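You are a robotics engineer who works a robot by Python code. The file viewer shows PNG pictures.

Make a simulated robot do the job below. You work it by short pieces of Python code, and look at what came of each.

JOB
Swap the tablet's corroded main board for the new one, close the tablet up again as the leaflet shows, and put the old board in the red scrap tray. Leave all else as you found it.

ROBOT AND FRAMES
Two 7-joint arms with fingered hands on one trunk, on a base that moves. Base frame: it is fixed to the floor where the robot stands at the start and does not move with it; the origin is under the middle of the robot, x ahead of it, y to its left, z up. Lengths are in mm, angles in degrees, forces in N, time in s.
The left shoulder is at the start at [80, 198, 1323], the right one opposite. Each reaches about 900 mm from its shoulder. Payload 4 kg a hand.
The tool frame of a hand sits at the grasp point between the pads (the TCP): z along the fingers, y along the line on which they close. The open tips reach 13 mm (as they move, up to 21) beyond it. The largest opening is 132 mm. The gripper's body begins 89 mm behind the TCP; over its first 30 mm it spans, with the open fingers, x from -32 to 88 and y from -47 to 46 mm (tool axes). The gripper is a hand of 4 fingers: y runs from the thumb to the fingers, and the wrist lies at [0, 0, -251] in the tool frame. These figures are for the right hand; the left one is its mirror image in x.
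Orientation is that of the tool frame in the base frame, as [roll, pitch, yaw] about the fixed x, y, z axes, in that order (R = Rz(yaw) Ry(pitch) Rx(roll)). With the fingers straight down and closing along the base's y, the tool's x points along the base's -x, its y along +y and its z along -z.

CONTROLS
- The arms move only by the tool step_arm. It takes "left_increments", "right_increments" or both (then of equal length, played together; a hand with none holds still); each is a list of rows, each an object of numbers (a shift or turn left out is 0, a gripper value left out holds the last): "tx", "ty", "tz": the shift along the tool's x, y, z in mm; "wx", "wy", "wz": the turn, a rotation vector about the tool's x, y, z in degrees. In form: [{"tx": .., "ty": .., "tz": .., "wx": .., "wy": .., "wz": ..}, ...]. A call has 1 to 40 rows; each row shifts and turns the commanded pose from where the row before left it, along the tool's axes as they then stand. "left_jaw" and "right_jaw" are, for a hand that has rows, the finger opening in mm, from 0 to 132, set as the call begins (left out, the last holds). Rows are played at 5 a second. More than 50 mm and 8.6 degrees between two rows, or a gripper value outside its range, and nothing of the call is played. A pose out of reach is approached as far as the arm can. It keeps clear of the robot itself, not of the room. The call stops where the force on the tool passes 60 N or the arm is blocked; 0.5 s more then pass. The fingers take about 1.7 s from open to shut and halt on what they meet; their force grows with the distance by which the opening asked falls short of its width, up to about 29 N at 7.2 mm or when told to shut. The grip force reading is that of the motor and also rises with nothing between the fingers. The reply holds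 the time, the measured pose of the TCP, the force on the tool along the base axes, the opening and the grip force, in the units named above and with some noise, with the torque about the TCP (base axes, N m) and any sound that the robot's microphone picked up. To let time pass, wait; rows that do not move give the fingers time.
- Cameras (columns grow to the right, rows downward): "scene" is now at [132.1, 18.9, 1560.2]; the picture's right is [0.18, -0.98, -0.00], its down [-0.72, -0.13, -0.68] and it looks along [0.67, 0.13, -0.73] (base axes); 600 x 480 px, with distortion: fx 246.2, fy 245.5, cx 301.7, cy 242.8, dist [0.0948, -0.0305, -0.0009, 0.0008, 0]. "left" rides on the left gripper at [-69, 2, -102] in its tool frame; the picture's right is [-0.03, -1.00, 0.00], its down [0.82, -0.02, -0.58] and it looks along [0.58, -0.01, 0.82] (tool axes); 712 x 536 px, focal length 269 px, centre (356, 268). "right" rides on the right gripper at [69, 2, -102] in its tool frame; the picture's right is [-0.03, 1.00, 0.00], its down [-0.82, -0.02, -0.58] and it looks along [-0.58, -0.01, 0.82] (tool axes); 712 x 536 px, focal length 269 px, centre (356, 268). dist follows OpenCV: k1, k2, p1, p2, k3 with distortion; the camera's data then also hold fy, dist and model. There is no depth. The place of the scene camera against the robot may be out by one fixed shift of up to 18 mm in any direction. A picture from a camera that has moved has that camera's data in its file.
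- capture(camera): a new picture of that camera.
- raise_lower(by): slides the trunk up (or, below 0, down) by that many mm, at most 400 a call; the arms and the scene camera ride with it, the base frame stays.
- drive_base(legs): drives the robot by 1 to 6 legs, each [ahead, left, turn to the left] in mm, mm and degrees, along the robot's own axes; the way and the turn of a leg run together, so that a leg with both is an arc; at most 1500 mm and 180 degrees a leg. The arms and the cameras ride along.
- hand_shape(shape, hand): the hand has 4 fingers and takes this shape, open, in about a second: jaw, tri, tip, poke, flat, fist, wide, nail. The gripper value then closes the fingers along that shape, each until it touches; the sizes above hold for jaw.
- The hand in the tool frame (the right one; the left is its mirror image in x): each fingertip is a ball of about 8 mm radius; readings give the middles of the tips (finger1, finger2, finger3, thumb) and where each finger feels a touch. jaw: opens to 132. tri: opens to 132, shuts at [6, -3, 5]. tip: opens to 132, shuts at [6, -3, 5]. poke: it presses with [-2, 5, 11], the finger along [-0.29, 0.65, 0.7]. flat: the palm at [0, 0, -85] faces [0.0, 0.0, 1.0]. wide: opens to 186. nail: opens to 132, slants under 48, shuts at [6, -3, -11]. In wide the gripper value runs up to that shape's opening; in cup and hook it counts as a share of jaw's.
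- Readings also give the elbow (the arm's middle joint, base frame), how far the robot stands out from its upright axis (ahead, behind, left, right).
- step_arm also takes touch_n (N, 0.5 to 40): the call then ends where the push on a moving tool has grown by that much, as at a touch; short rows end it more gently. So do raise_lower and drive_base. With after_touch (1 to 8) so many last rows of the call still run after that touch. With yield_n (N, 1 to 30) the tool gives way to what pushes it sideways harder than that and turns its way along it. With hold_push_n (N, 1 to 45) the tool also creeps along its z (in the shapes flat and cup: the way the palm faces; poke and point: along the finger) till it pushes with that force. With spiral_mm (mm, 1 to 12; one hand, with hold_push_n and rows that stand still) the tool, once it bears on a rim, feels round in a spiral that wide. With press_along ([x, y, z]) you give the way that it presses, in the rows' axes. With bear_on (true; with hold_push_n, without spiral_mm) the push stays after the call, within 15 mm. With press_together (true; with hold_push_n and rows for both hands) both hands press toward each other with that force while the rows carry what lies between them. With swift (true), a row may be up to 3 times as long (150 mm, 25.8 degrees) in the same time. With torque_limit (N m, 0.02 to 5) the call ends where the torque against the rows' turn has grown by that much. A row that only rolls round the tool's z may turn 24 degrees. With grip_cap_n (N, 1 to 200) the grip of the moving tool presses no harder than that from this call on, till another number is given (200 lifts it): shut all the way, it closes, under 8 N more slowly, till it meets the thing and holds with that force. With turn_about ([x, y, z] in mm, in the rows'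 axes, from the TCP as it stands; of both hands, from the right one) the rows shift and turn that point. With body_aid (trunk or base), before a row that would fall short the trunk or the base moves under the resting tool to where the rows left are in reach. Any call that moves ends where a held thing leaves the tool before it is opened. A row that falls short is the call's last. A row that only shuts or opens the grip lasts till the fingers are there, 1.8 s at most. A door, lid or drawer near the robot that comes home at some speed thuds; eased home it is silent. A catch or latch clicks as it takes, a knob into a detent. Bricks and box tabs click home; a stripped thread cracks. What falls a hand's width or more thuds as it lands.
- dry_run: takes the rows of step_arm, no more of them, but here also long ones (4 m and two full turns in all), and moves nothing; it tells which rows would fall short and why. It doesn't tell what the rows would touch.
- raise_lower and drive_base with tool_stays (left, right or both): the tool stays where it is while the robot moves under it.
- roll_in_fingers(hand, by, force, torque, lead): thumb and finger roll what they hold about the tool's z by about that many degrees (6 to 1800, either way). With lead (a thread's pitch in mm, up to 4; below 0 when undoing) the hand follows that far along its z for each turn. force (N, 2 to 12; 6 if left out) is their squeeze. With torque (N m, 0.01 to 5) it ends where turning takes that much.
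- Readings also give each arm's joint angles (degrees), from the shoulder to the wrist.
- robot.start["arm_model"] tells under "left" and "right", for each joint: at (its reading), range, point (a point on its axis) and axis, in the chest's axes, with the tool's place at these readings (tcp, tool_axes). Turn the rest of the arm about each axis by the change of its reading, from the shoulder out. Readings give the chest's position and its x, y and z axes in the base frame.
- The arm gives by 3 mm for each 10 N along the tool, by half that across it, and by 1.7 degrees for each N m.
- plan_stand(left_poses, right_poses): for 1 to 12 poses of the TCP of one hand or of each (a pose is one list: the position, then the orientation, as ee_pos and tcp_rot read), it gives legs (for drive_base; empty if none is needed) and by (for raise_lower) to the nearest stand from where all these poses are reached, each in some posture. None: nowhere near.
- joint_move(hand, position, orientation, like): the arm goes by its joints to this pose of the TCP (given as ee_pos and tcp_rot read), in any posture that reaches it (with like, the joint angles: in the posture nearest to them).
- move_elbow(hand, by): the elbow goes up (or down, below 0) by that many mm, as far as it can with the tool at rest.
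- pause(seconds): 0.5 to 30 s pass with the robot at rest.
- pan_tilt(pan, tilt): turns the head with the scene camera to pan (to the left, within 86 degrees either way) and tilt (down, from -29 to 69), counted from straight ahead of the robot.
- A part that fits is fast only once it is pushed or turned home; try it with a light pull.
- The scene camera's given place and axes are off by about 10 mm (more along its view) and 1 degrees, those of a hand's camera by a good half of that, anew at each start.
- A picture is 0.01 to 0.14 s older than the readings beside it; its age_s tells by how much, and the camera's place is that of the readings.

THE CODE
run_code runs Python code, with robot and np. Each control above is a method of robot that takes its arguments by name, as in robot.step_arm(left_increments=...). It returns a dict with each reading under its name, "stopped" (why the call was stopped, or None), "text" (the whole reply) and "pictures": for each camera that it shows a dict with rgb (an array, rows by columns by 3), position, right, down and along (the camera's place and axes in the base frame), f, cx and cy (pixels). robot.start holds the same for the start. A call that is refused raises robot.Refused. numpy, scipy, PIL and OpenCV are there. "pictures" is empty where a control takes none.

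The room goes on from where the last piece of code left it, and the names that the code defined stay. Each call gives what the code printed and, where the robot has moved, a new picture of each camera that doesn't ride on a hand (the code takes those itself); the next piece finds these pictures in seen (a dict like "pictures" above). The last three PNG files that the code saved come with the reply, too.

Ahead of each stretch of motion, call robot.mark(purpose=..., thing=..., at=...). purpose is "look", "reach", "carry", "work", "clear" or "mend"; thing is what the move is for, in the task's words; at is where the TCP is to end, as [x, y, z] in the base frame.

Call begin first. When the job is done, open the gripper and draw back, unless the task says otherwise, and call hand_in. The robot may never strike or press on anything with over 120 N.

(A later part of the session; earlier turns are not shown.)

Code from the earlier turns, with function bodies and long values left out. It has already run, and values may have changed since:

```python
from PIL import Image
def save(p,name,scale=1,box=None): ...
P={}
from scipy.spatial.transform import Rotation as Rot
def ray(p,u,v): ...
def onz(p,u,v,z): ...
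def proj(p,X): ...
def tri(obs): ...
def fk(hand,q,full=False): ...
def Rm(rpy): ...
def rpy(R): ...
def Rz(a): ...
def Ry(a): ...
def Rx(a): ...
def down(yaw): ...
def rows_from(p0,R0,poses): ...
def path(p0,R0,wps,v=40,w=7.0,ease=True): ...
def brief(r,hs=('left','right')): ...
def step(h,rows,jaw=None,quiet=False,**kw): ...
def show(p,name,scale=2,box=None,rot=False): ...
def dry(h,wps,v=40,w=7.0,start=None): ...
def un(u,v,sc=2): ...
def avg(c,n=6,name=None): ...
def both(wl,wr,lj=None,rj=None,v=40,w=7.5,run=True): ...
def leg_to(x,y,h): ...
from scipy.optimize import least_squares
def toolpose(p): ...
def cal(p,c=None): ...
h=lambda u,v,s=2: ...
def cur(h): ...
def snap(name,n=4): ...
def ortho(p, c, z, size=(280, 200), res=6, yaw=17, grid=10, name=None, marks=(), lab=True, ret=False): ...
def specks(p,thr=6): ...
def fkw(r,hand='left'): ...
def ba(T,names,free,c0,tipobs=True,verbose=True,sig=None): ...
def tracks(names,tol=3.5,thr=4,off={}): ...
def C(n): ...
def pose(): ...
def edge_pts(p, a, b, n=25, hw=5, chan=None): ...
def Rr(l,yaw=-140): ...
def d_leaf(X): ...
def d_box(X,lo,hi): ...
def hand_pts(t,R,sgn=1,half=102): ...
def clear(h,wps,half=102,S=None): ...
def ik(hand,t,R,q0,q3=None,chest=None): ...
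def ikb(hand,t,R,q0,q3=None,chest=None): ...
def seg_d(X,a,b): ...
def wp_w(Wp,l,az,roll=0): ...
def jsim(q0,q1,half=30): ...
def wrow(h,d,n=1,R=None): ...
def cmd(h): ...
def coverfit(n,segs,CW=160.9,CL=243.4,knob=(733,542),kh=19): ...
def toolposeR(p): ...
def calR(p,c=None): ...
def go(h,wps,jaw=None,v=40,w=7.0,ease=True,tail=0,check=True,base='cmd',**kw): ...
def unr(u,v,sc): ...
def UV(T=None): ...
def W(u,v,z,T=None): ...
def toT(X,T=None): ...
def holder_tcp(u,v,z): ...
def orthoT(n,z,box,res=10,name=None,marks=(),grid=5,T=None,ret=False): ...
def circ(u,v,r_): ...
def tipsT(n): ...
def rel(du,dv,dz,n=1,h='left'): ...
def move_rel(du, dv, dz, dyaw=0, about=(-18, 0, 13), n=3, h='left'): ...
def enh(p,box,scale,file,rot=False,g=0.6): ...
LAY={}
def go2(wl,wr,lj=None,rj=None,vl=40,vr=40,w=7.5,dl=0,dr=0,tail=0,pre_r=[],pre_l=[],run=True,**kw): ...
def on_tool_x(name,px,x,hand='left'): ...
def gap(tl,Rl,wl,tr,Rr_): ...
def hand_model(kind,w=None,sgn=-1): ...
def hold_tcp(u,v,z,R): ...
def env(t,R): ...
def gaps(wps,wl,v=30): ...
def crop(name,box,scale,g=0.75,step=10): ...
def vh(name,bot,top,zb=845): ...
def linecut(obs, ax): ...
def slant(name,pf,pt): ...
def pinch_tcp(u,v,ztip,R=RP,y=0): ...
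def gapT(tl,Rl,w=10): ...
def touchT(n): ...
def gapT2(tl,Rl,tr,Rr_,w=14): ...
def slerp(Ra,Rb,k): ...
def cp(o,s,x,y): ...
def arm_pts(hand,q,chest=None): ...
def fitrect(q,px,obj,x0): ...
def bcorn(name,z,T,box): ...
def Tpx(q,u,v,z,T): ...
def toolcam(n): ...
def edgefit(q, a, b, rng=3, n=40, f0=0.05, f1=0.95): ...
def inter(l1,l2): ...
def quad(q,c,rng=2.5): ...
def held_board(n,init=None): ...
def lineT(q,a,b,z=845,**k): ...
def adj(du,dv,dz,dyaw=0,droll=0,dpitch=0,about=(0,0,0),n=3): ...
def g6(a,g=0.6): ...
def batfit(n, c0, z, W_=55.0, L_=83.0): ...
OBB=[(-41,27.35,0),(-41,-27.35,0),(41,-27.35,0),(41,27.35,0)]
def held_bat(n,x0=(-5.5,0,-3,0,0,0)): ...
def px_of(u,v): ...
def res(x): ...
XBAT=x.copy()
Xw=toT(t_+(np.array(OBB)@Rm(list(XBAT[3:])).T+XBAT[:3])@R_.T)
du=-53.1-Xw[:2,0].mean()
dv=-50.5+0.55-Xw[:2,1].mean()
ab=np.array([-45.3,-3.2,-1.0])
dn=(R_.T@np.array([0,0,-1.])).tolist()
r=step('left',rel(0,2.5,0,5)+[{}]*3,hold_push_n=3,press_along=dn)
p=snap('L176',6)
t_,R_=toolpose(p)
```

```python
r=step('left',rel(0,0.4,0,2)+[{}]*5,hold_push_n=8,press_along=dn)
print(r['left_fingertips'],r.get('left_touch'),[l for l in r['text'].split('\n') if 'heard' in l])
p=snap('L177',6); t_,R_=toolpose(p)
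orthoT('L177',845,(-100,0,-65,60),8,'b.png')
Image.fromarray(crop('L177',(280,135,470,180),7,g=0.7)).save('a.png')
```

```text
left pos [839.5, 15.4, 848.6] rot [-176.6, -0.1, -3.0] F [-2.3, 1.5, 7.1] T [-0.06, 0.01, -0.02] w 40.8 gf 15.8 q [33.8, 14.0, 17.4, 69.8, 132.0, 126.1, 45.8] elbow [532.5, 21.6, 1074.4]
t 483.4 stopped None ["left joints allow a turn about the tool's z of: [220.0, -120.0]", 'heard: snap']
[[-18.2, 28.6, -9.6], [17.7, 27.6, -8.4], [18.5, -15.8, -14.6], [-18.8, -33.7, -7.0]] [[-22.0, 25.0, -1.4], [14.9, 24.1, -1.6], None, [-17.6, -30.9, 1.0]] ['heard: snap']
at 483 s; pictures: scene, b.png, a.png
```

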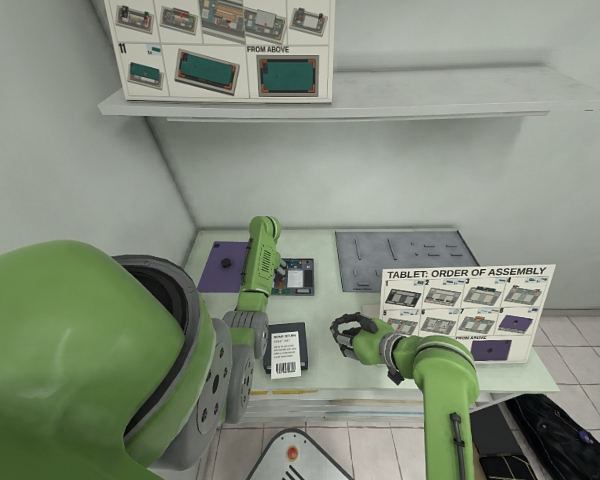

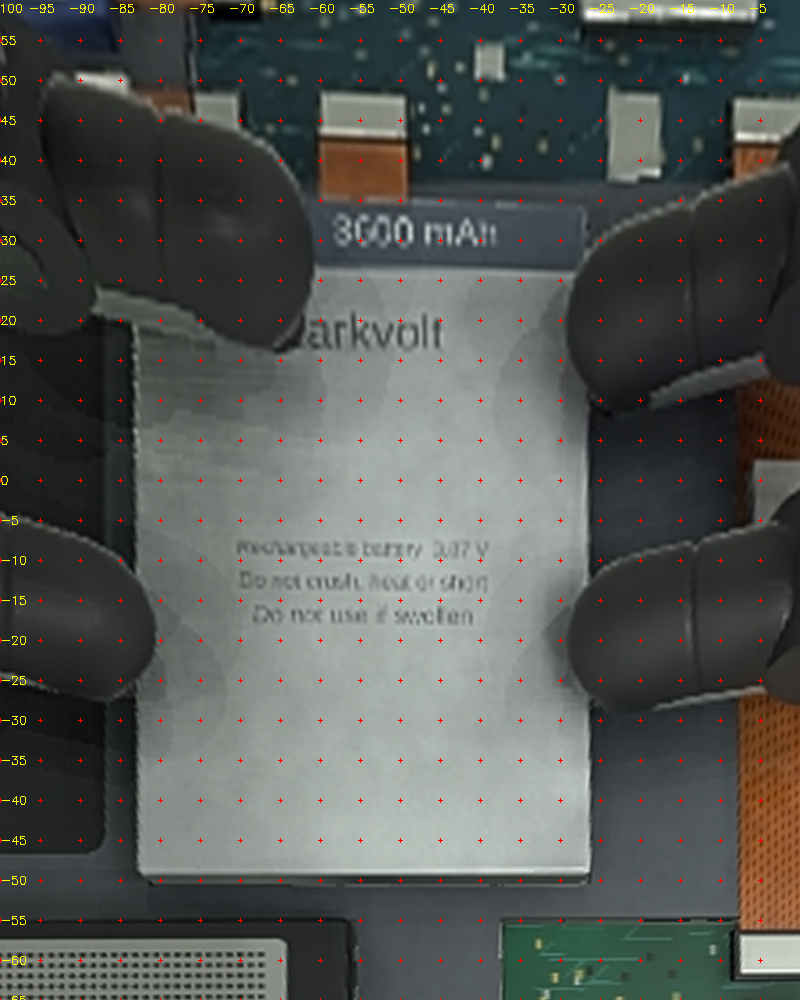

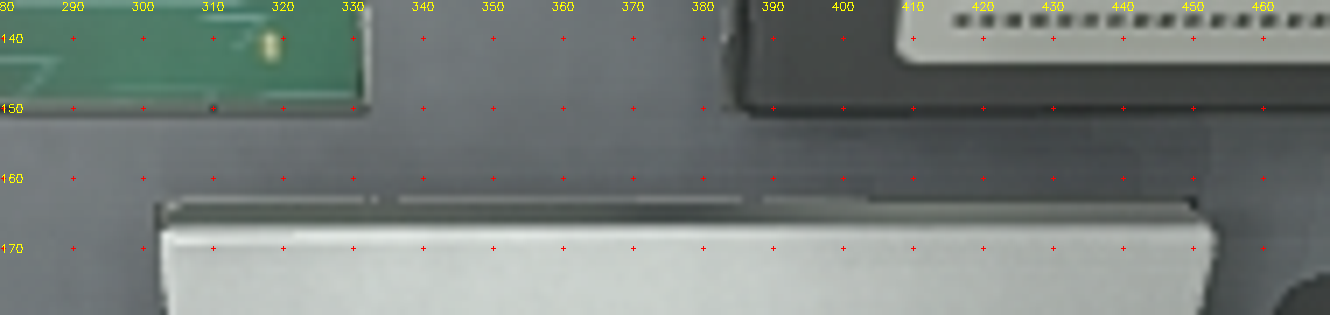

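```python
robot.mark(purpose='clear',thing='left battery',at=W(-50,-4,866).round().tolist())
r=step('left',rel(0,0,2)+rel(0,0,2.5)+rel(0,0,3.5)+rel(0,0,8)+rel(0,0,4),jaw=57)
print([l for l in r['text'].split('\n') if 'heard' in l])
p=snap('L178',6); b5=(-100,0,-60,55)
Image.fromarray(g6(np.hstack([orthoT('L178',848.3,b5,7,None),orthoT('L57',848.3,b5,7,None)]),0.8)).save('a.png')
for k in ['L%d'%i for i in range(41,57)]:
    if k in P: print(k,toolpose(P[k])[0].round(1),toT(toolpose(P[k])[0]).round(1),Rot.from_matrix(toolpose(P[k])[1]).as_euler('xyz',degrees=True).round(1),P[k]['tips'].round(1).tolist())
for k in('strip','plate'): print(k,LAY[k][0],Rot.from_matrix(LAY[k][1]).as_euler('xyz',degrees=True))
b6=(-70,70,28,80)
Image.fromarray(g6(np.vstack([orthoT(k,848,b6,9,None) for k in('L47','L52')]),0.8)).save('b.png')
show(P['L56'],'c.png',1.5)
```

```text
left pos [840.8, 15.7, 863.6] rot [-176.4, 0.1, -3.0] F [0.0, 0.9, 0.5] T [-0.03, 0.0, 0.02] w 56.6 gf 0.1 q [33.9, 13.2, 19.8, 70.6, 129.1, 130.4, 42.9] elbow [532.5, 19.4, 1078.0]
t 484.9 stopped None ["left joints allow a turn about the tool's z of: [220.0, -130.0]"]
[]
L41 [868.1  36.4 867.7] [-72.2  22.2 867.7] [179.6  -0.4  -1.7] [[-17.2, 25.6, -11.4], [18.3, 26.0, -11.5], [17.7, -25.5, -10.9], [-18.1, -27.8, -11.3]]
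L42 [863.5  10.5 862.2] [-46.1  18.6 862.2] [-179.6   -0.2  -85.4] [[-17.6, 23.1, -10.9], [18.4, 23.4, -11.3], [18.5, -23.4, -11.4], [-18.0, -24.2, -10.6]]
L43 [862.5  10.1 845.9] [-45.7  17.6 845.9] [-179.6   -0.2  -85.3] [[-16.9, 14.0, -11.9], [17.9, 14.4, -11.0], [17.6, -15.6, -11.1], [-17.6, -16.3, -11.7]]
L44 [861.5  11.4 854. ] [-47.   16.5 854. ] [-179.6   -0.3  -85.3] [[-17.9, 14.0, -11.2], [17.9, 14.4, -11.0], [17.6, -15.6, -11.1], [-17.6, -16.3, -11.7]]
L45 [619.5 116.7 838.9] [-142.7 -229.4  838.9] [179.7  -0.1 -92.6] [[-17.9, 13.0, -10.9], [17.9, 14.4, -11.0], [17.6, -15.6, -11.1], [-17.6, -16.3, -11.7]]
L46 [621.6 115.8 846.3] [-141.8 -227.3  846.3] [179.7  -0.  -92.6] [[-18.4, 17.8, -10.0], [18.2, 20.0, -10.9], [18.2, -20.0, -10.9], [-17.9, -19.6, -10.9]]
L47 [890.  -45.  855.5] [  8.2  47.3 855.5] [179.7   0.2 -92.6] [[-17.7, 16.9, -11.3], [17.8, 17.1, -11.1], [17.7, -16.6, -11.0], [-18.9, -18.3, -11.5]]
L48 [888.2 -44.2 845.1] [  7.5  45.5 845.1] [179.9   0.1 -92.6] [[-18.3, 15.0, -11.0], [17.9, 14.3, -11.8], [18.3, -15.2, -11.0], [-19.1, -14.7, -11.2]]
L49 [889.5 -43.1 842.9] [  6.4  46.6 842.9] [179.9   0.2 -92.5] [[-18.0, 3.9, -12.7], [18.8, 3.3, -12.3], [18.3, -6.2, -12.3], [-19.4, -7.2, -11.3]]
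L50 [889.7 -26.6 845.2] [-10.1  46.3 845.2] [179.8   1.4 -92.4] [[-18.7, 12.5, -10.8], [18.1, 14.0, -10.9], [17.8, -13.3, -10.6], [-18.6, -12.9, -10.8]]
L51 [889.1 -27.1 842.8] [ -9.6  45.7 842.8] [179.9   1.7 -92.3] [[-17.9, 13.0, -12.3], [18.1, 14.0, -10.9], [17.8, -13.3, -10.6], [-18.4, -12.8, -11.5]]
L52 [889.3 -27.7 842.8] [ -9.   45.9 842.8] [180.    1.3 -92.5] [[-18.2, 5.0, -13.5], [18.3, 11.1, -10.5], [17.6, -9.6, -11.4], [-18.9, -9.7, -11.1]]
L53 [888.  -26.8 847.1] [ -9.8  44.5 847.1] [179.7   1.6 -92.5] [[-18.2, 3.8, -13.0], [18.5, 10.9, -9.7], [17.9, -9.6, -10.5], [-19.0, -6.3, -11.8]]
L54 [888.7 -26.  856.4] [-10.7  45.2 856.4] [179.6   1.4 -92.4] [[-18.2, 3.8, -13.0], [18.5, 10.9, -9.7], [17.9, -9.6, -10.5], [-19.0, -6.3, -11.8]]
L55 [572.7 121.7 839.4] [-145.8 -276.3  839.4] [179.7   1.4 -92.5] [[-18.2, 3.8, -13.0], [18.5, 10.9, -9.7], [17.9, -9.6, -10.5], [-19.0, -6.3, -11.8]]
L56 [573.3 122.7 846.1] [-146.8 -275.8  846.1] [179.8   1.3 -92.4] [[-17.9, 15.0, -12.2], [17.5, 15.3, -9.6], [17.8, -15.1, -10.7], [-18.5, -15.1, -10.5]]
strip [572.15 120.85 839.5 ] [179.73   1.43 -92.5 ]
plate [620.56 115.54 840.08] [179.66  -0.05 -92.59]
at 485 s; pictures: scene, a.png, b.png, c.png
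```

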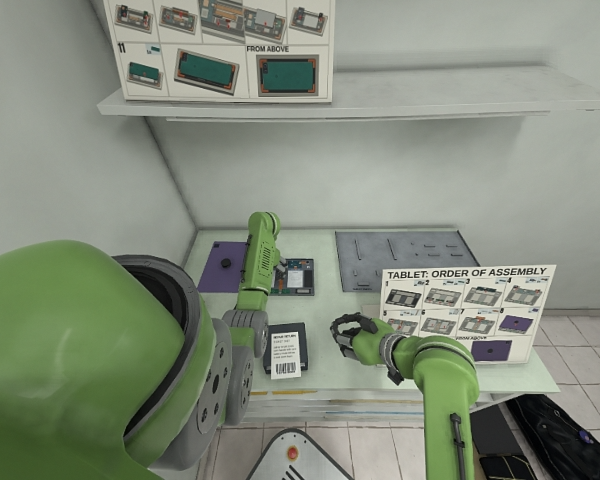

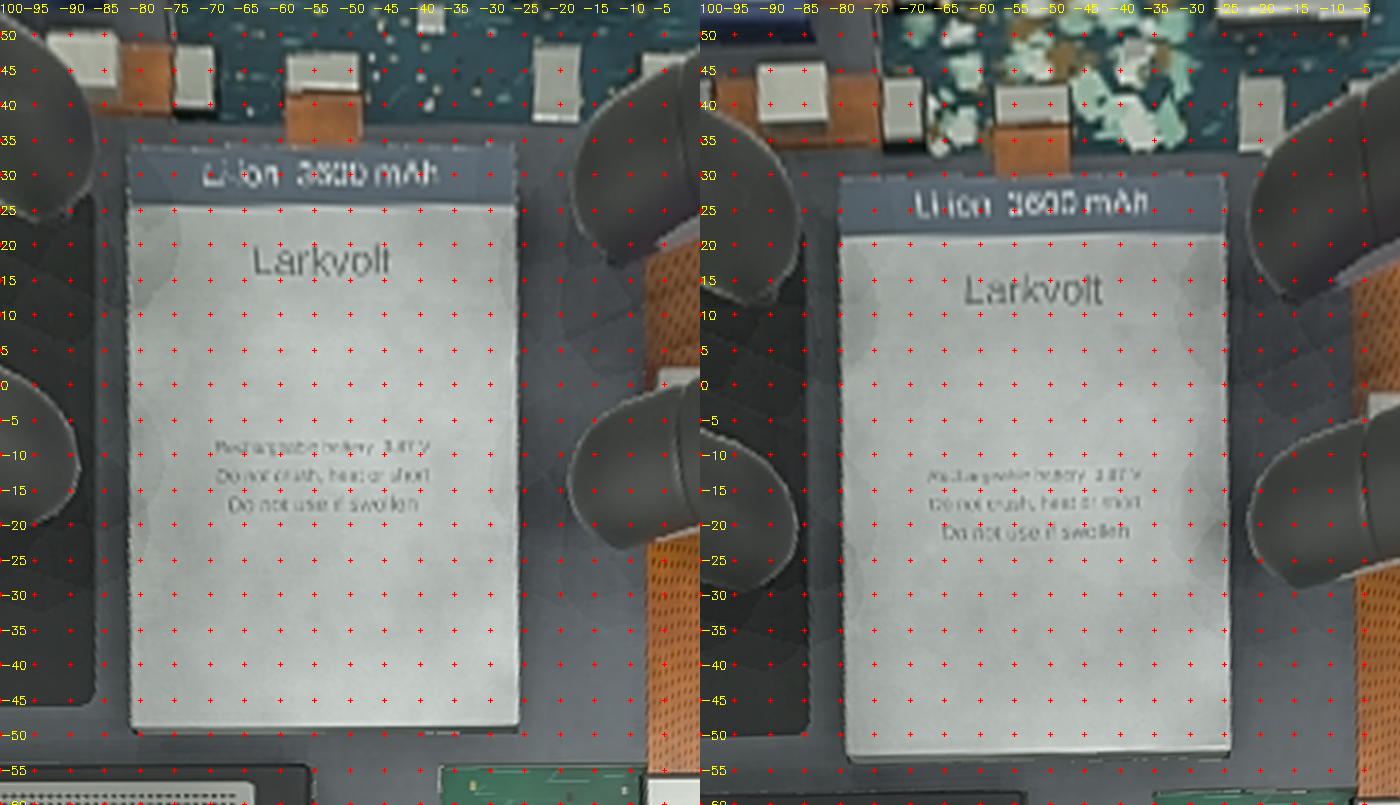

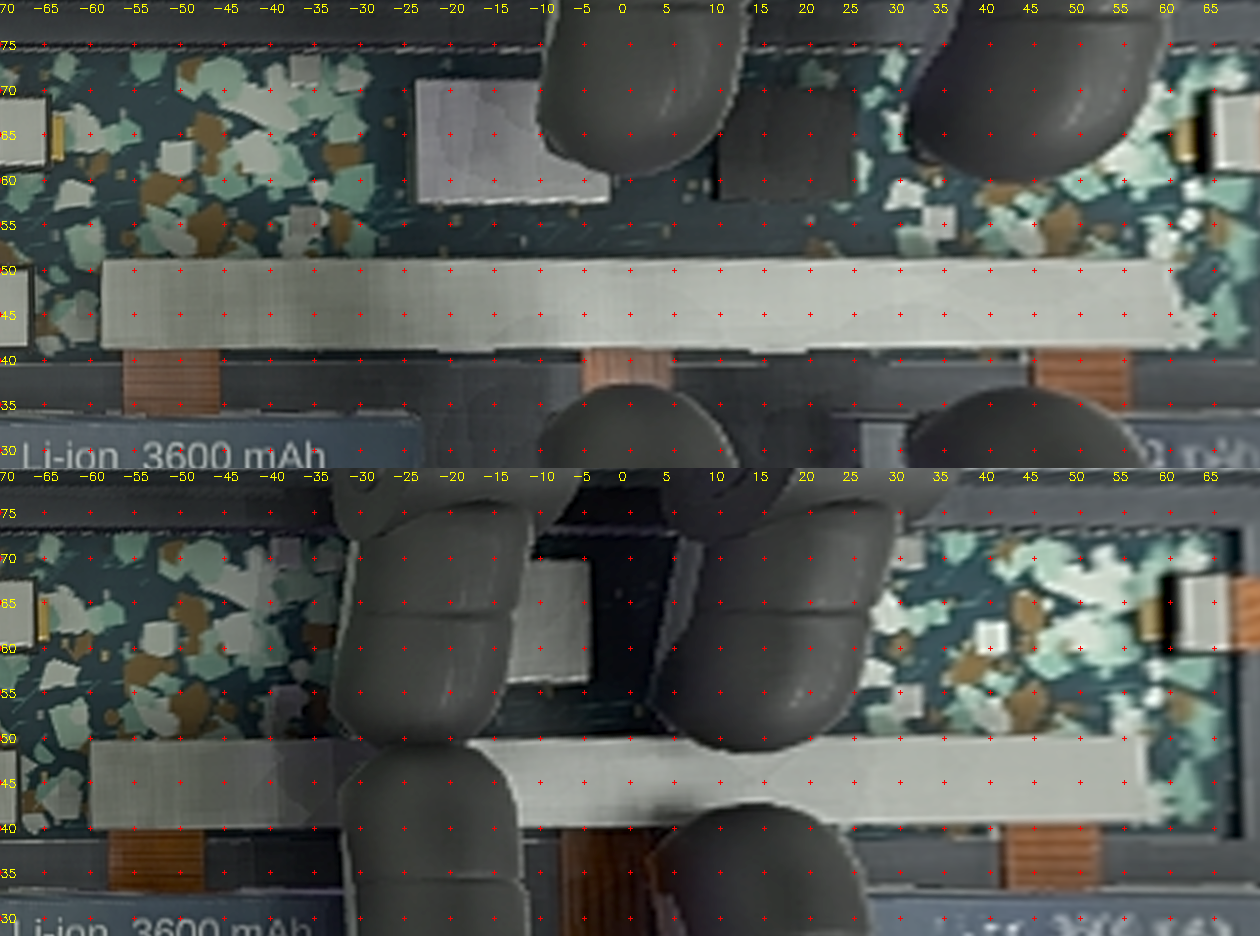

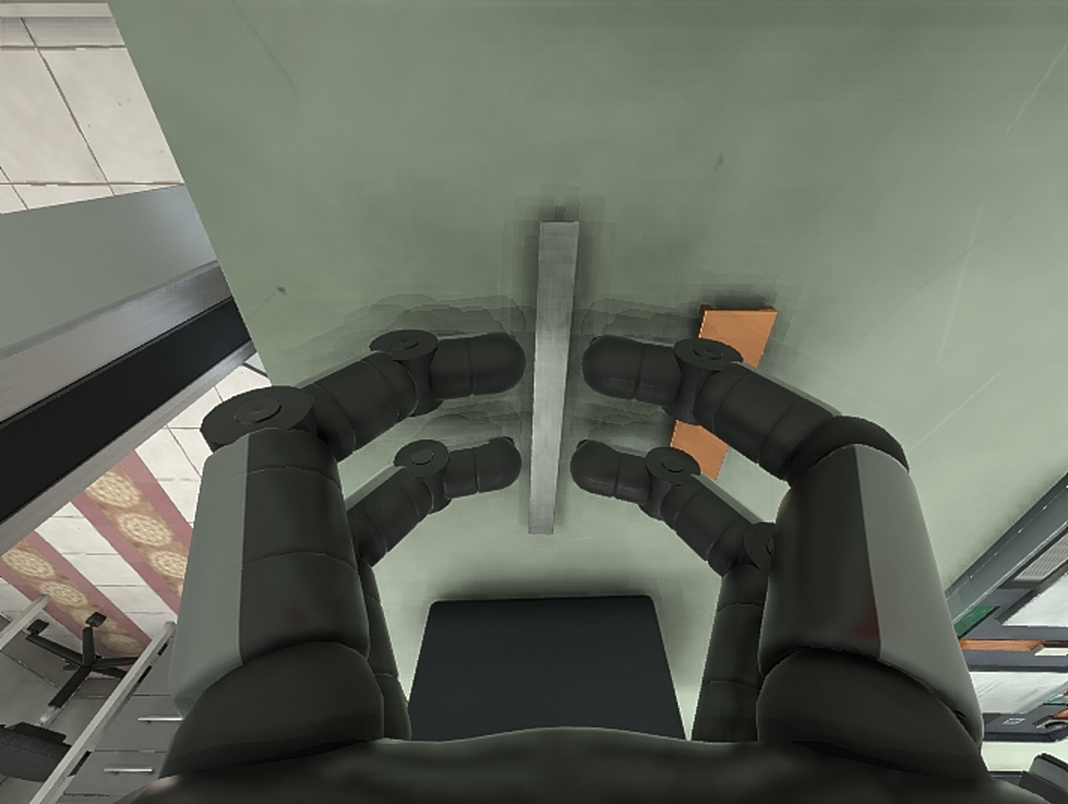

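```python
show(P['L55'],'a.png',2); show(P['L56'],'b.png',2); show(P['L47'],'c.png',2)
```

```text
at 485 s; pictures: a.png, b.png, c.png
```

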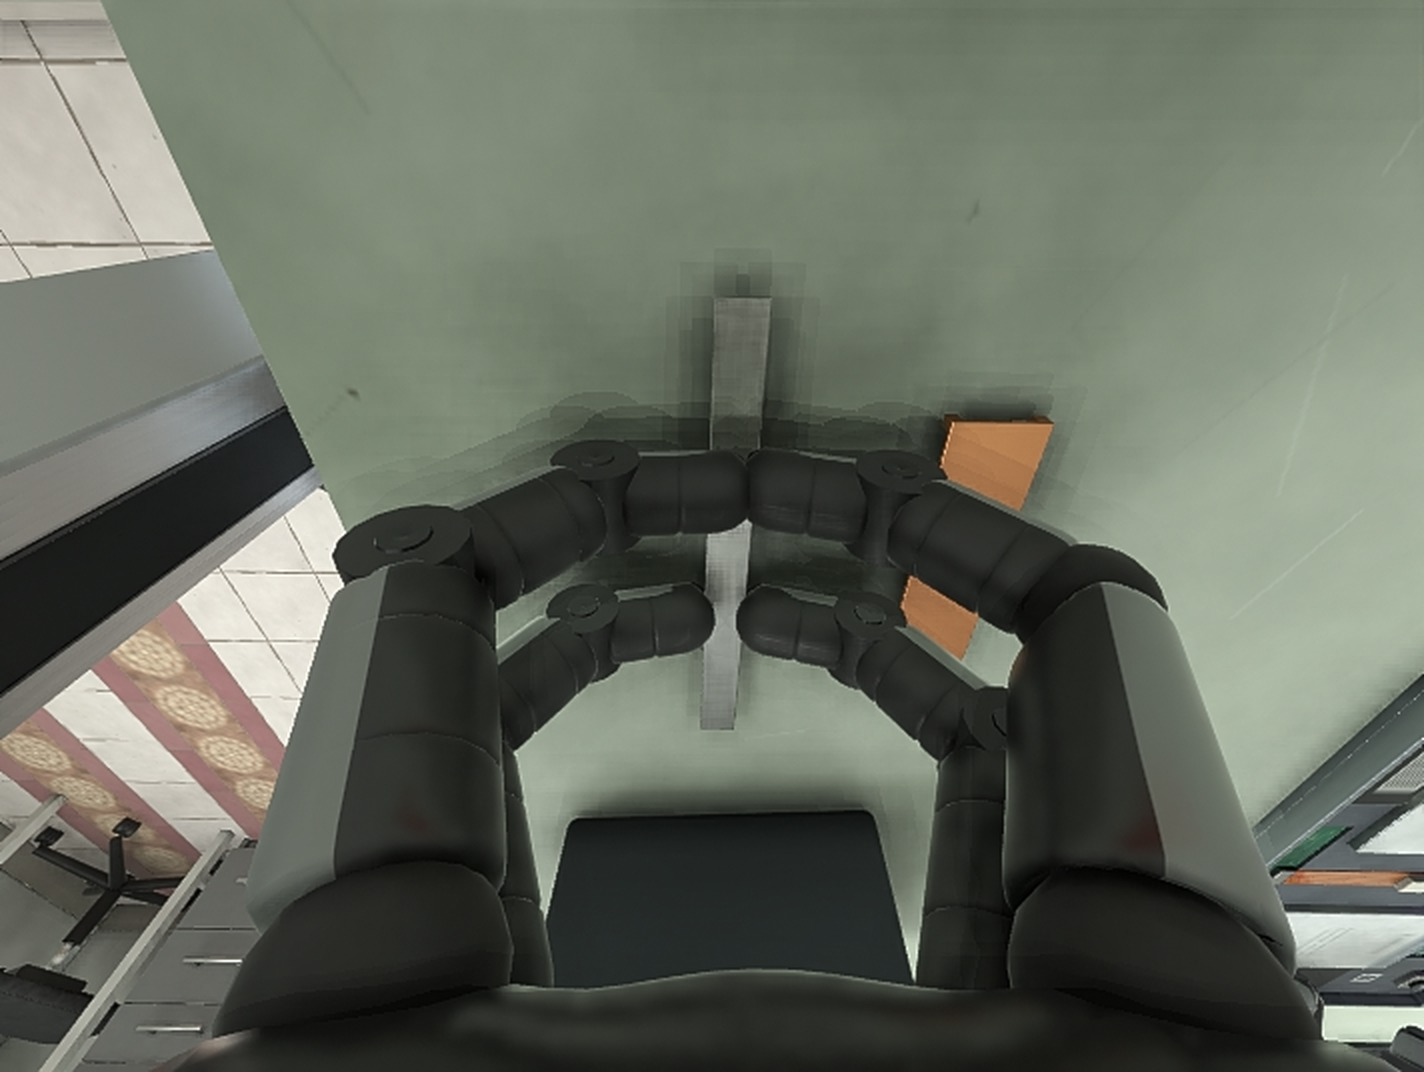

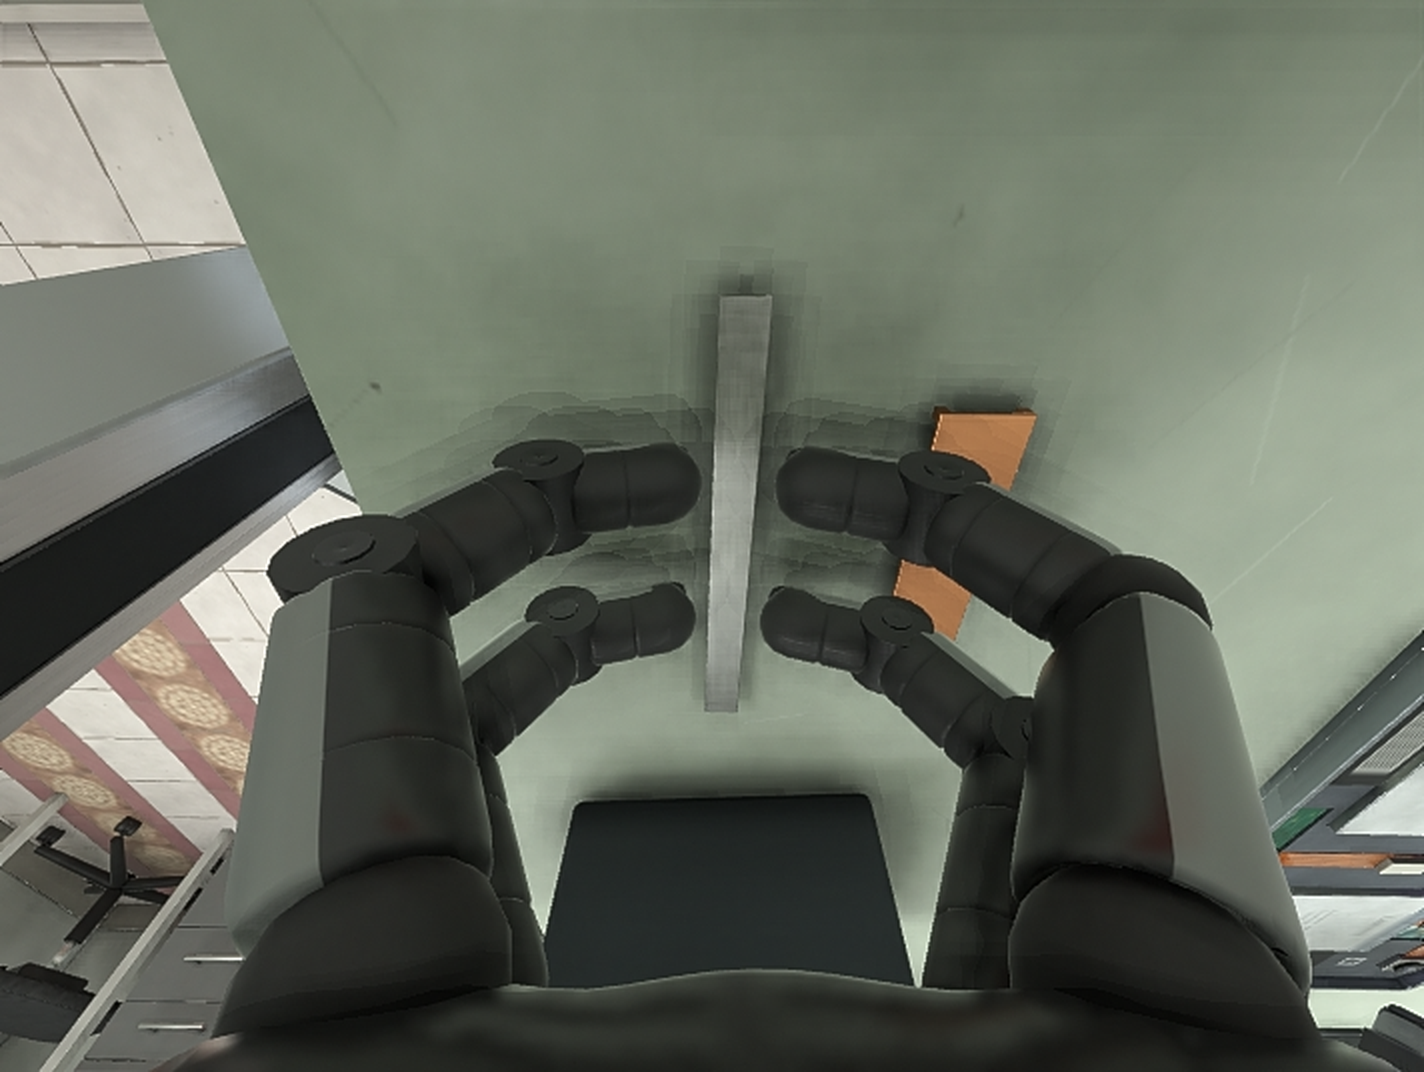

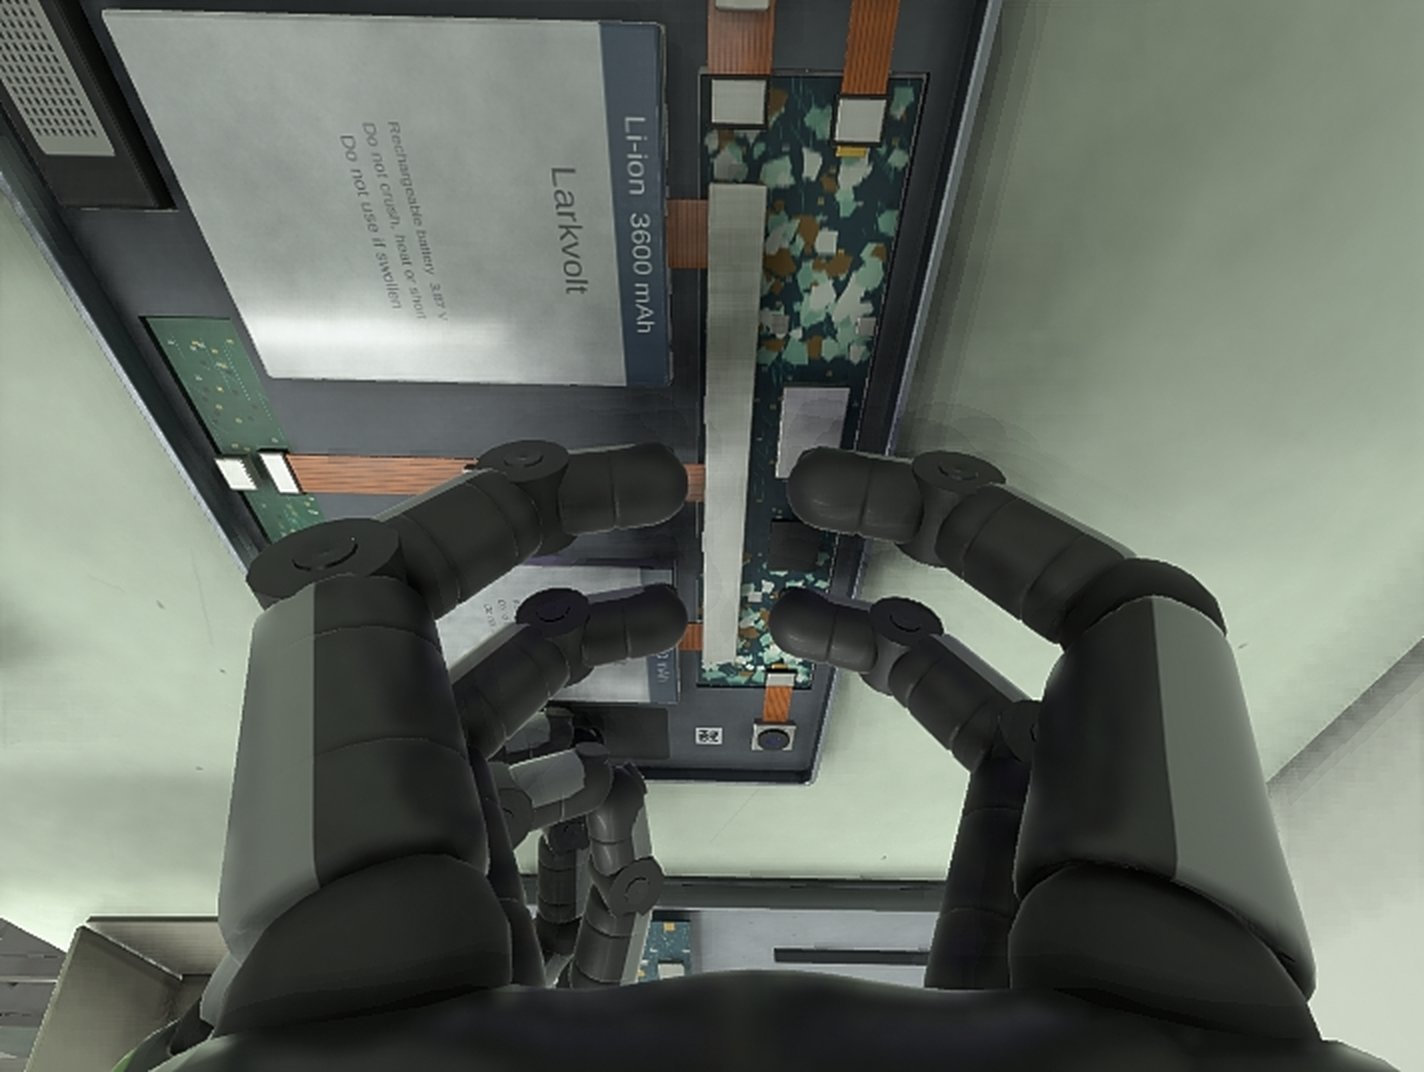

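```python
show(P['L52'],'a.png',2); show(P['L54'],'b.png',2); show(P['L178'],'c.png',2)
```

```text
at 485 s; pictures: a.png, b.png, c.png
```

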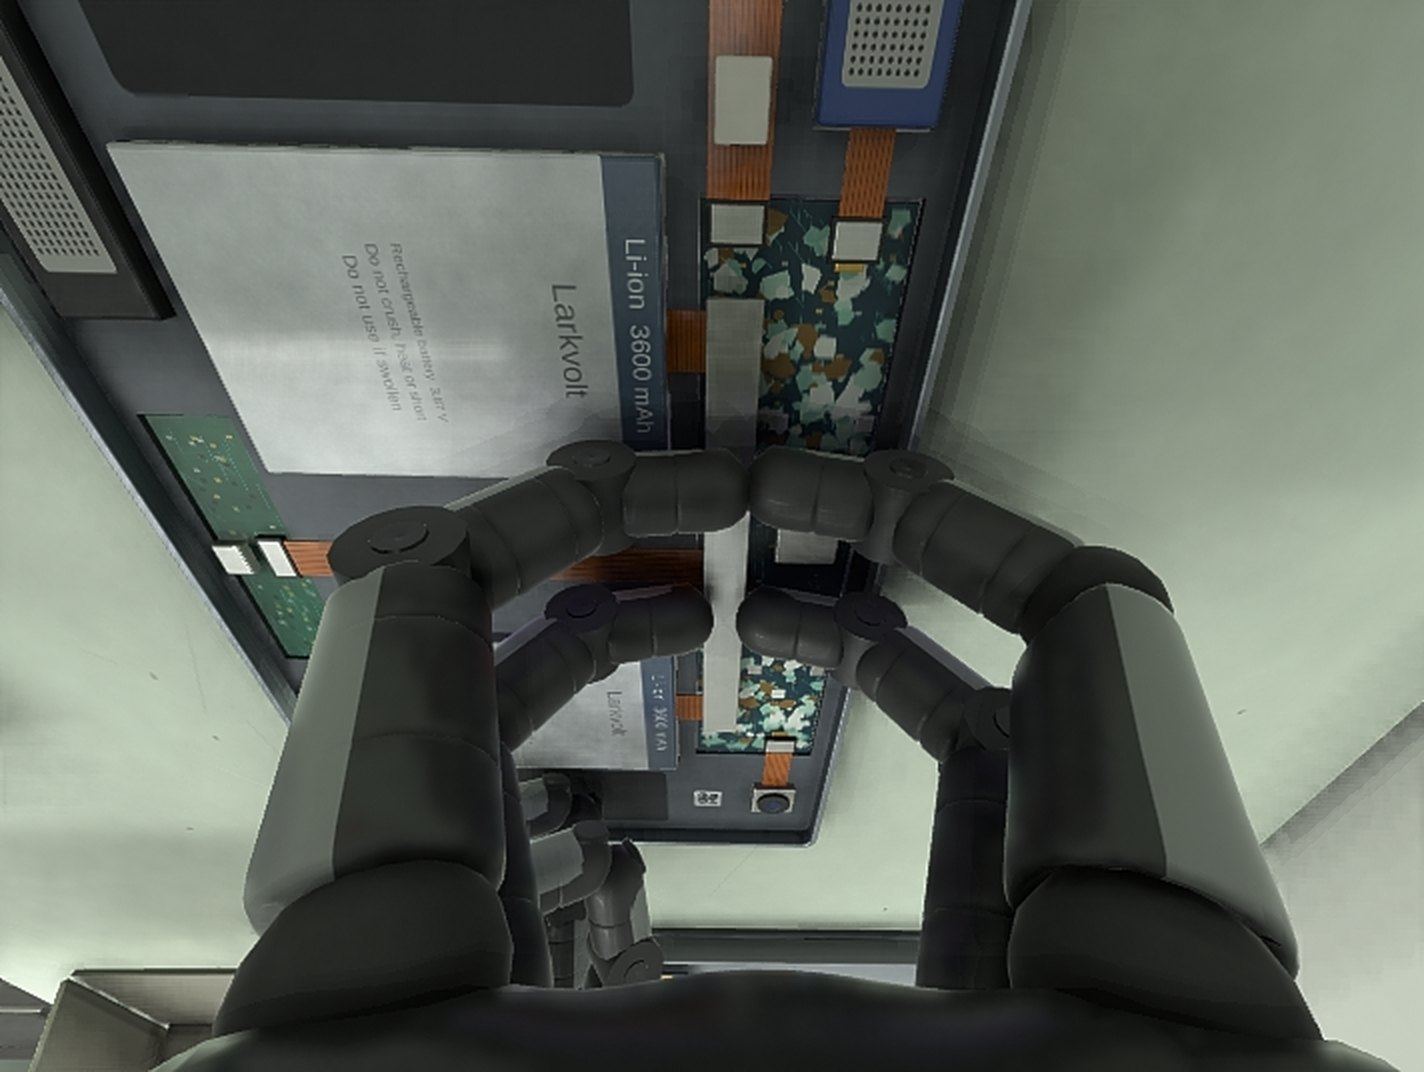

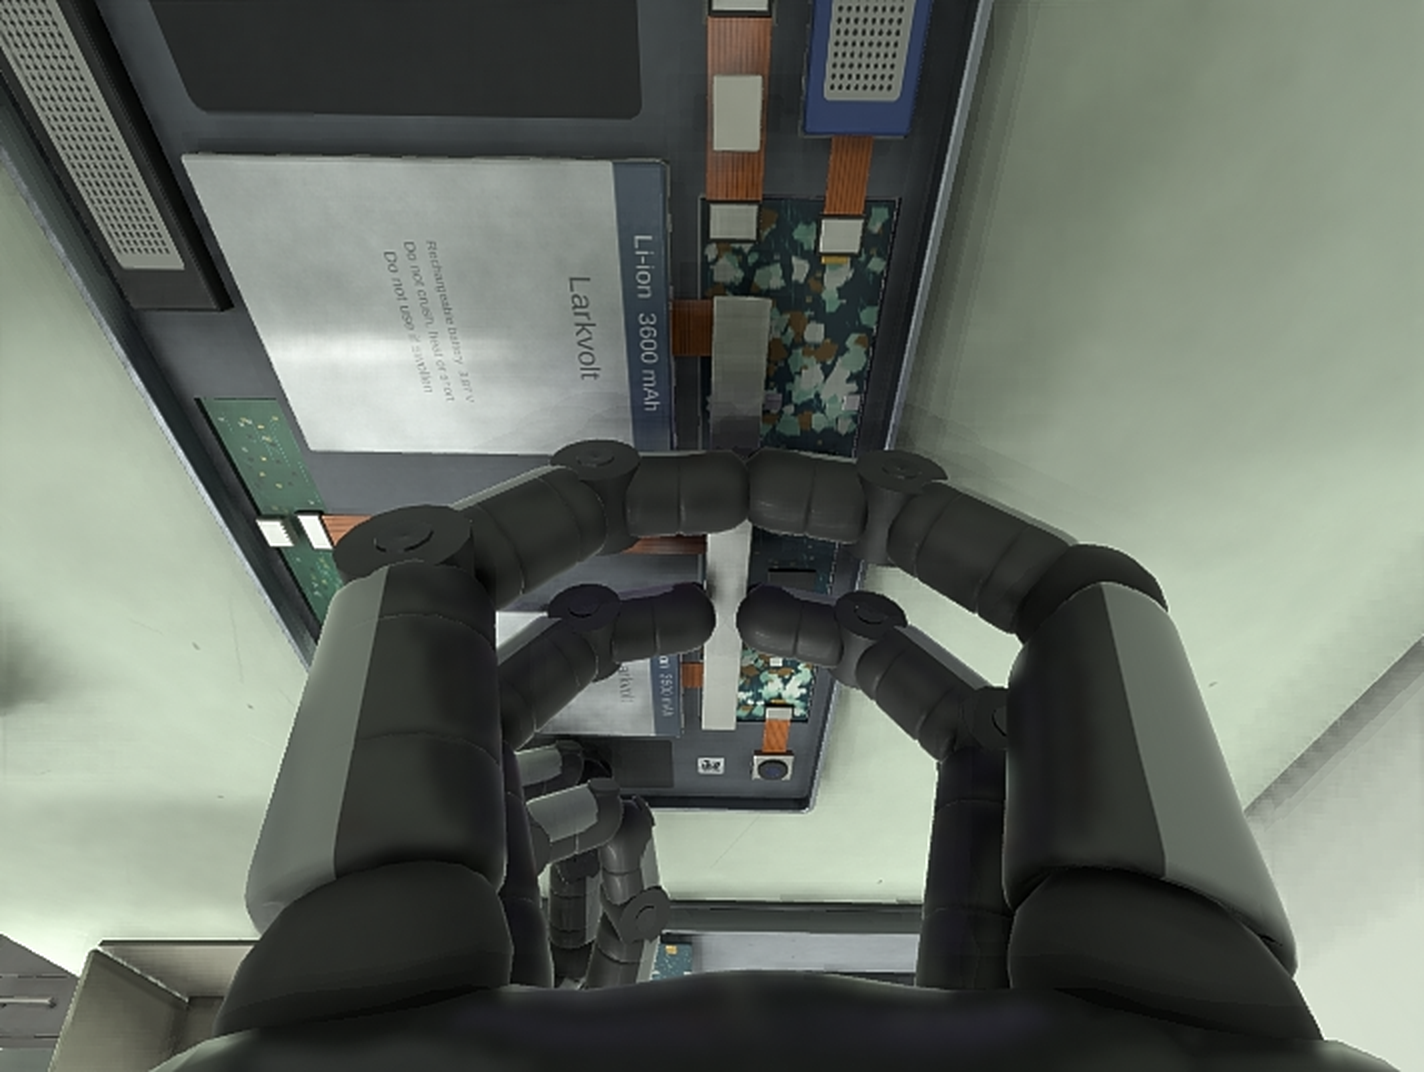

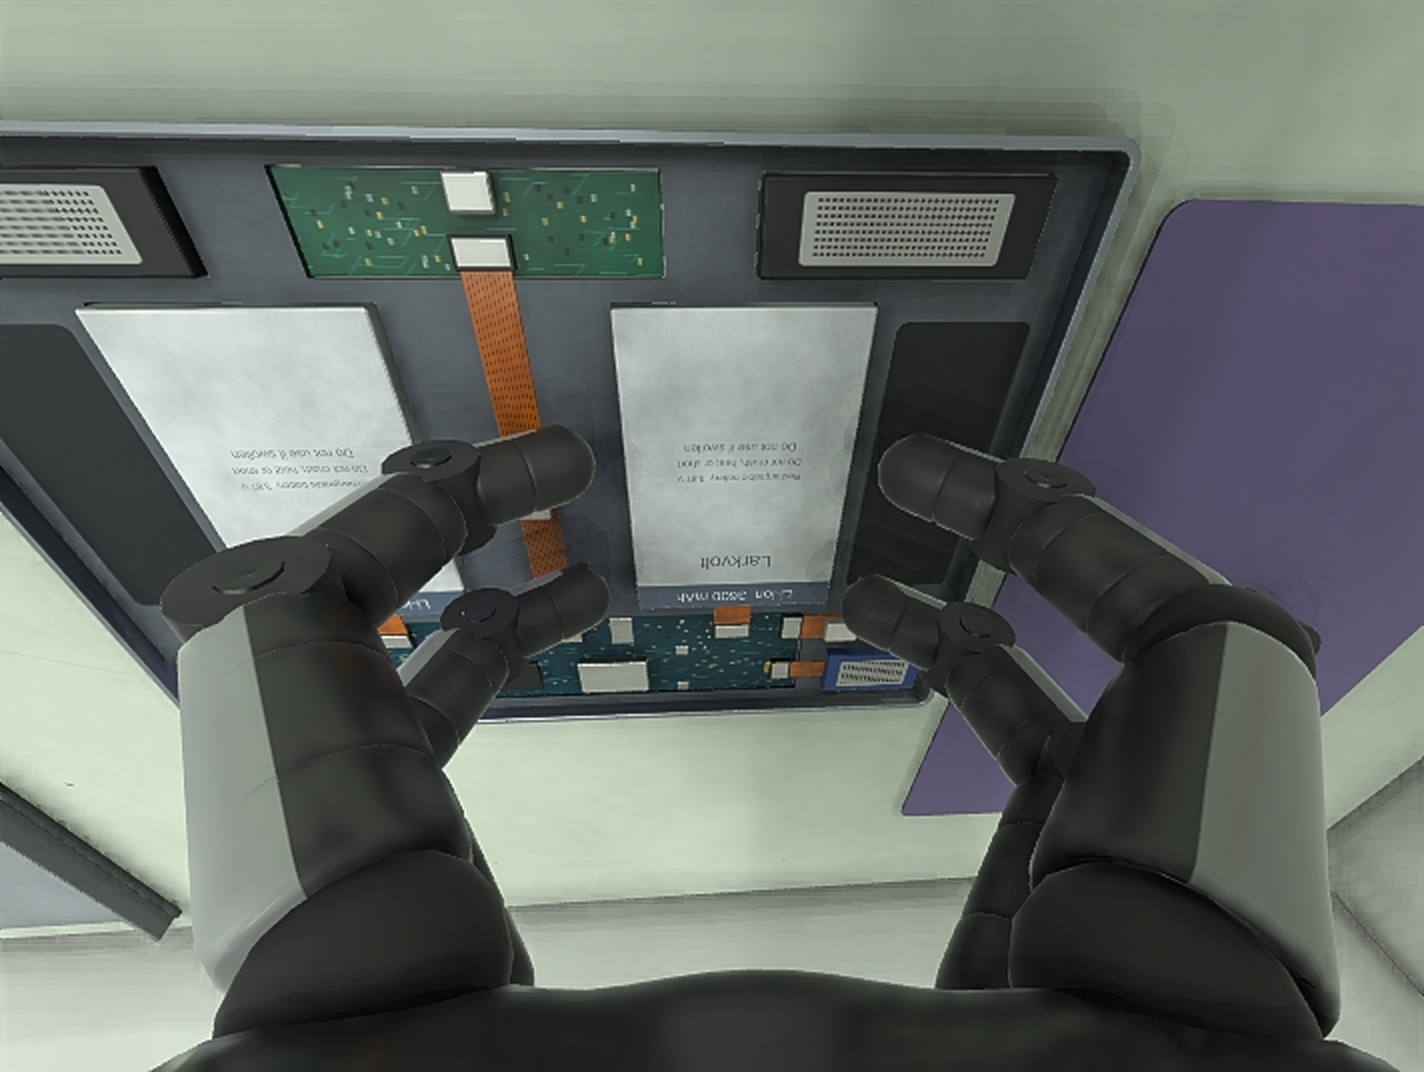

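```python
np.set_printoptions(precision=2,suppress=True,linewidth=170)
def rectfit(q,segs,L,Wd,x0,rng=2.5,fix=None):
    # segs: list of (a,b,axis,value): image edge segments (2x px) lying on object's line coordinate[axis]=value
    E=[(edgefit(q,h(*a),h(*b),rng),ax,val) for a,b,ax,val in segs]
    def res(x):
        R=Rm(x[3:6]); out=[]
        for l,ax,val in E:
            for uv in l:
                o,d=ray(q,*uv); X=o+d*((x[:3]-o)@R[:,2])/(d@R[:,2]); out.append((X-x[:3])@R[:,ax]-val)
        if fix: out+=fix(x)
        return np.array(out)
    so=least_squares(res,x0); return so.x,np.abs(so.fun).max()
def stripsegs(tl,tr,br,bl,vis=None,L=118,Wd=10):
    tl,tr,br,bl=map(np.array,(tl,tr,br,bl)); S=[(tl,tr,0,-L/2),(bl,br,0,L/2)]
    for f0,f1 in vis or [(0,1)]:
        S+=[(tl+(bl-tl)*f0,tl+(bl-tl)*f1,1,Wd/2),(tr+(br-tr)*f0,tr+(br-tr)*f1,1,-Wd/2)]
    return S
SS={'L55':stripsegs((714,298),(771,298),(734,729),(701,729),[(0,.33),(.84,1)]),
    'L56':stripsegs((720,295),(771,295),(737,711),(706,711)),
    'L54':stripsegs((714,297),(771,298),(735,729),(702,729),[(0,.33),(.84,1)]),
    'L52':stripsegs((708,298),(764,299),(736,731),(703,731),[(0,.33),(.84,1)]),
    'L47':stripsegs((709,184),(766,185),(736,662),(704,662))}
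for n,s in SS.items():
    t,R=toolpose(P[n]); 
    x,e=rectfit(toolcam(n),s,118,10,[9,0,-5,0,0,0],fix=lambda x:[0.3*x[3]])
    print(n,'tool',t,Rot.from_matrix(R).as_euler('xyz',degrees=True),'strip in tool',x,round(e,2),'world',t+R@x[:3]); print('    tips',P[n]['tips'].tolist())
```

```text
L55 tool [572.71 121.68 839.4 ] [179.73   1.43 -92.5 ] strip in tool [ 8.7   0.3  -2.02 -0.36  3.04  0.46] 0.65 world [572.03 112.95 841.2 ]
    tips [[-18.2, 3.8, -13.0], [18.5, 10.9, -9.7], [17.9, -9.6, -10.5], [-19.0, -6.3, -11.8]]
L56 tool [573.28 122.7  846.11] [179.79   1.33 -92.43] strip in tool [ 9.64 -0.7   4.61 -0.21  2.73  0.31] 0.24 world [573.56 113.15 841.28]
    tips [[-17.9, 15.0, -12.2], [17.5, 15.3, -9.6], [17.8, -15.1, -10.7], [-18.5, -15.1, -10.5]]
L54 tool [888.7  -25.95 856.42] [179.64   1.41 -92.45] strip in tool [ 7.96  0.23 -3.62 -0.26  1.89  0.16] 0.19 world [888.16 -33.98 859.85]
    tips [[-18.2, 3.8, -13.0], [18.5, 10.9, -9.7], [17.9, -9.6, -10.5], [-19.0, -6.3, -11.8]]
L52 tool [889.32 -27.69 842.8 ] [179.98   1.35 -92.52] strip in tool [ 8.74  0.63 -3.04 -2.88  3.26 -0.59] 1.19 world [888.3  -36.46 845.64]
    tips [[-18.2, 5.0, -13.5], [18.3, 11.1, -10.5], [17.6, -9.6, -11.4], [-18.9, -9.7, -11.1]]
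L47 tool [890.03 -44.96 855.51] [179.71   0.24 -92.62] strip in tool [-7.87  1.    9.6  -2.49  4.24 -0.32] 1.43 world [889.35 -37.01 845.95]
    tips [[-17.7, 16.9, -11.3], [17.8, 17.1, -11.1], [17.7, -16.6, -11.0], [-18.9, -18.3, -11.5]]
at 485 s; pictures: none, as the robot has not moved
```

```python
ks=[k for k in P if k.startswith('L') and k[1:].isdigit() and int(k[1:])>120]
for k in ks:
    t,R=toolpose(P[k]); print(k,toT(t).round(0),Rot.from_matrix(R).as_euler('xyz',degrees=True).round(0),end=' | ')
orthoT('L18',847,(-85,85,25,85),8,'a.png')
orthoT('L47',847,(-85,85,25,85),8,'b.png')
```

```text
L121 [-12.  58. 845.] [-172.    0.  -92.] | L122 [-15.  59. 845.] [-172.    0.  -92.] | L123 [-13.  58. 845.] [-172.   -0.  -92.] | L124 [-13.  57. 856.] [-172.    0.  -92.] | L125 [  1.  66. 844.] [-179.    1.  -92.] | L126 [ -1.  53. 843.] [-178.    1.  -92.] | L127 [182.  64. 875.] [-178.  -20.  -92.] | L128 [183.  63. 863.] [-178.  -20.  -93.] | L129 [183.  63. 863.] [-178.  -20.  -93.] | L130 [185.  63. 875.] [-178.  -20.  -92.] | L131 [110.  66. 872.] [-178.  -20.  -92.] | L132 [111.  66. 868.] [-179.  -20.  -89.] | L133 [111.  68. 868.] [-178.  -20.  -90.] | L134 [110.  68. 866.] [-178.  -20.  -90.] | L135 [109.  62. 882.] [-179.  -20.  -89.] | L136 [-192.  -43.  874.] [-177.  -20.  -92.] | L137 [-199.  -41.  863.] [-177.  -20.  -92.] | L138 [-199.  -41.  866.] [-177.  -20.  -92.] | L139 [-197.  -42.  875.] [-177.  -20.  -92.] | L140 [-83.  64. 871.] [-177.  -20.  -92.] | L141 [-82.  62. 868.] [-177.  -20.  -92.] | L142 [-83.  63. 867.] [-177.  -20.  -92.] | L143 [-83.  57. 886.] [-177.  -20.  -92.] | L144 [-193.  -20.  850.] [180.   0.  -2.] | L145 [-192.  -24.  841.] [180.  -0.  -2.] | L146 [-192.  -22.  850.] [180.  -0.  -2.] | L147 [-88.  26. 848.] [180.  -0.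  -2.] | L148 [-88.  27. 844.] [180.   0.  -2.] | L149 [-89.  25. 860.] [180.  -0.  -2.] | L150 [-122. -243.  880.] [180.  -0. -76.] | L151 [-115. -314.  850.] [-180.    0.  -92.] | L152 [-114. -316.  840.] [-180.    0.  -93.] | L153 [-114. -315.  840.] [-180.    0.  -93.] | L154 [-113. -314.  851.] [-180.    0.  -93.] | L155 [-114. -311.  837.] [-180.    0.  -93.] | L156 [-115. -311.  837.] [-180.    0.  -93.] | L157 [-113. -314.  847.] [-180.    0.  -93.] | L158 [  0.  12. 850.] [180.   0.  -2.] | L159 [ -2.  10. 843.] [180.   0.  -2.] | L160 [ -2.  11. 850.] [180.   0.  -2.] | L161 [ -3.  10. 842.] [180.   0.  -1.] | L162 [ -3.   9. 859.] [180.   0.  -2.] | L163 [ -70. -143.  856.] [180.  -0.  -2.] | L164 [ -73. -141.  843.] [-180.    0.   -2.] | L165 [ -72. -142.  855.] [180.  -0.  -2.] | L166 [ 50.   2. 851.] [-180.    0.   -2.] | L167 [ 49.   0. 847.] [-179.    0.   -2.] | L168 [ 50.  -1. 859.] [-179.    0.   -2.] | L169 [-155. -154.  853.] [180.  -0.  -2.] | L170 [-156. -152.  843.] [-180.    0.   -3.] | L171 [-156. -152.  854.] [-180.   -0.   -3.] | L172 [-54.  -2. 853.] [-179.    0.   -1.] | L173 [-49.  -6. 850.] [-176.    0.   -4.] | L174 [-49.  -5. 850.] [-176.    0.   -4.] | L175 [-50.  -8. 849.] [-177.    0.   -3.] | L176 [-50.  -5. 848.] [-177.    0.   -3.] | L177 [-50.  -5. 847.] [-177.   -0.   -3.] | L178 [-50.  -3. 864.] [-176.    0.   -3.] |
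at 485 s; pictures: a.png, b.png
```

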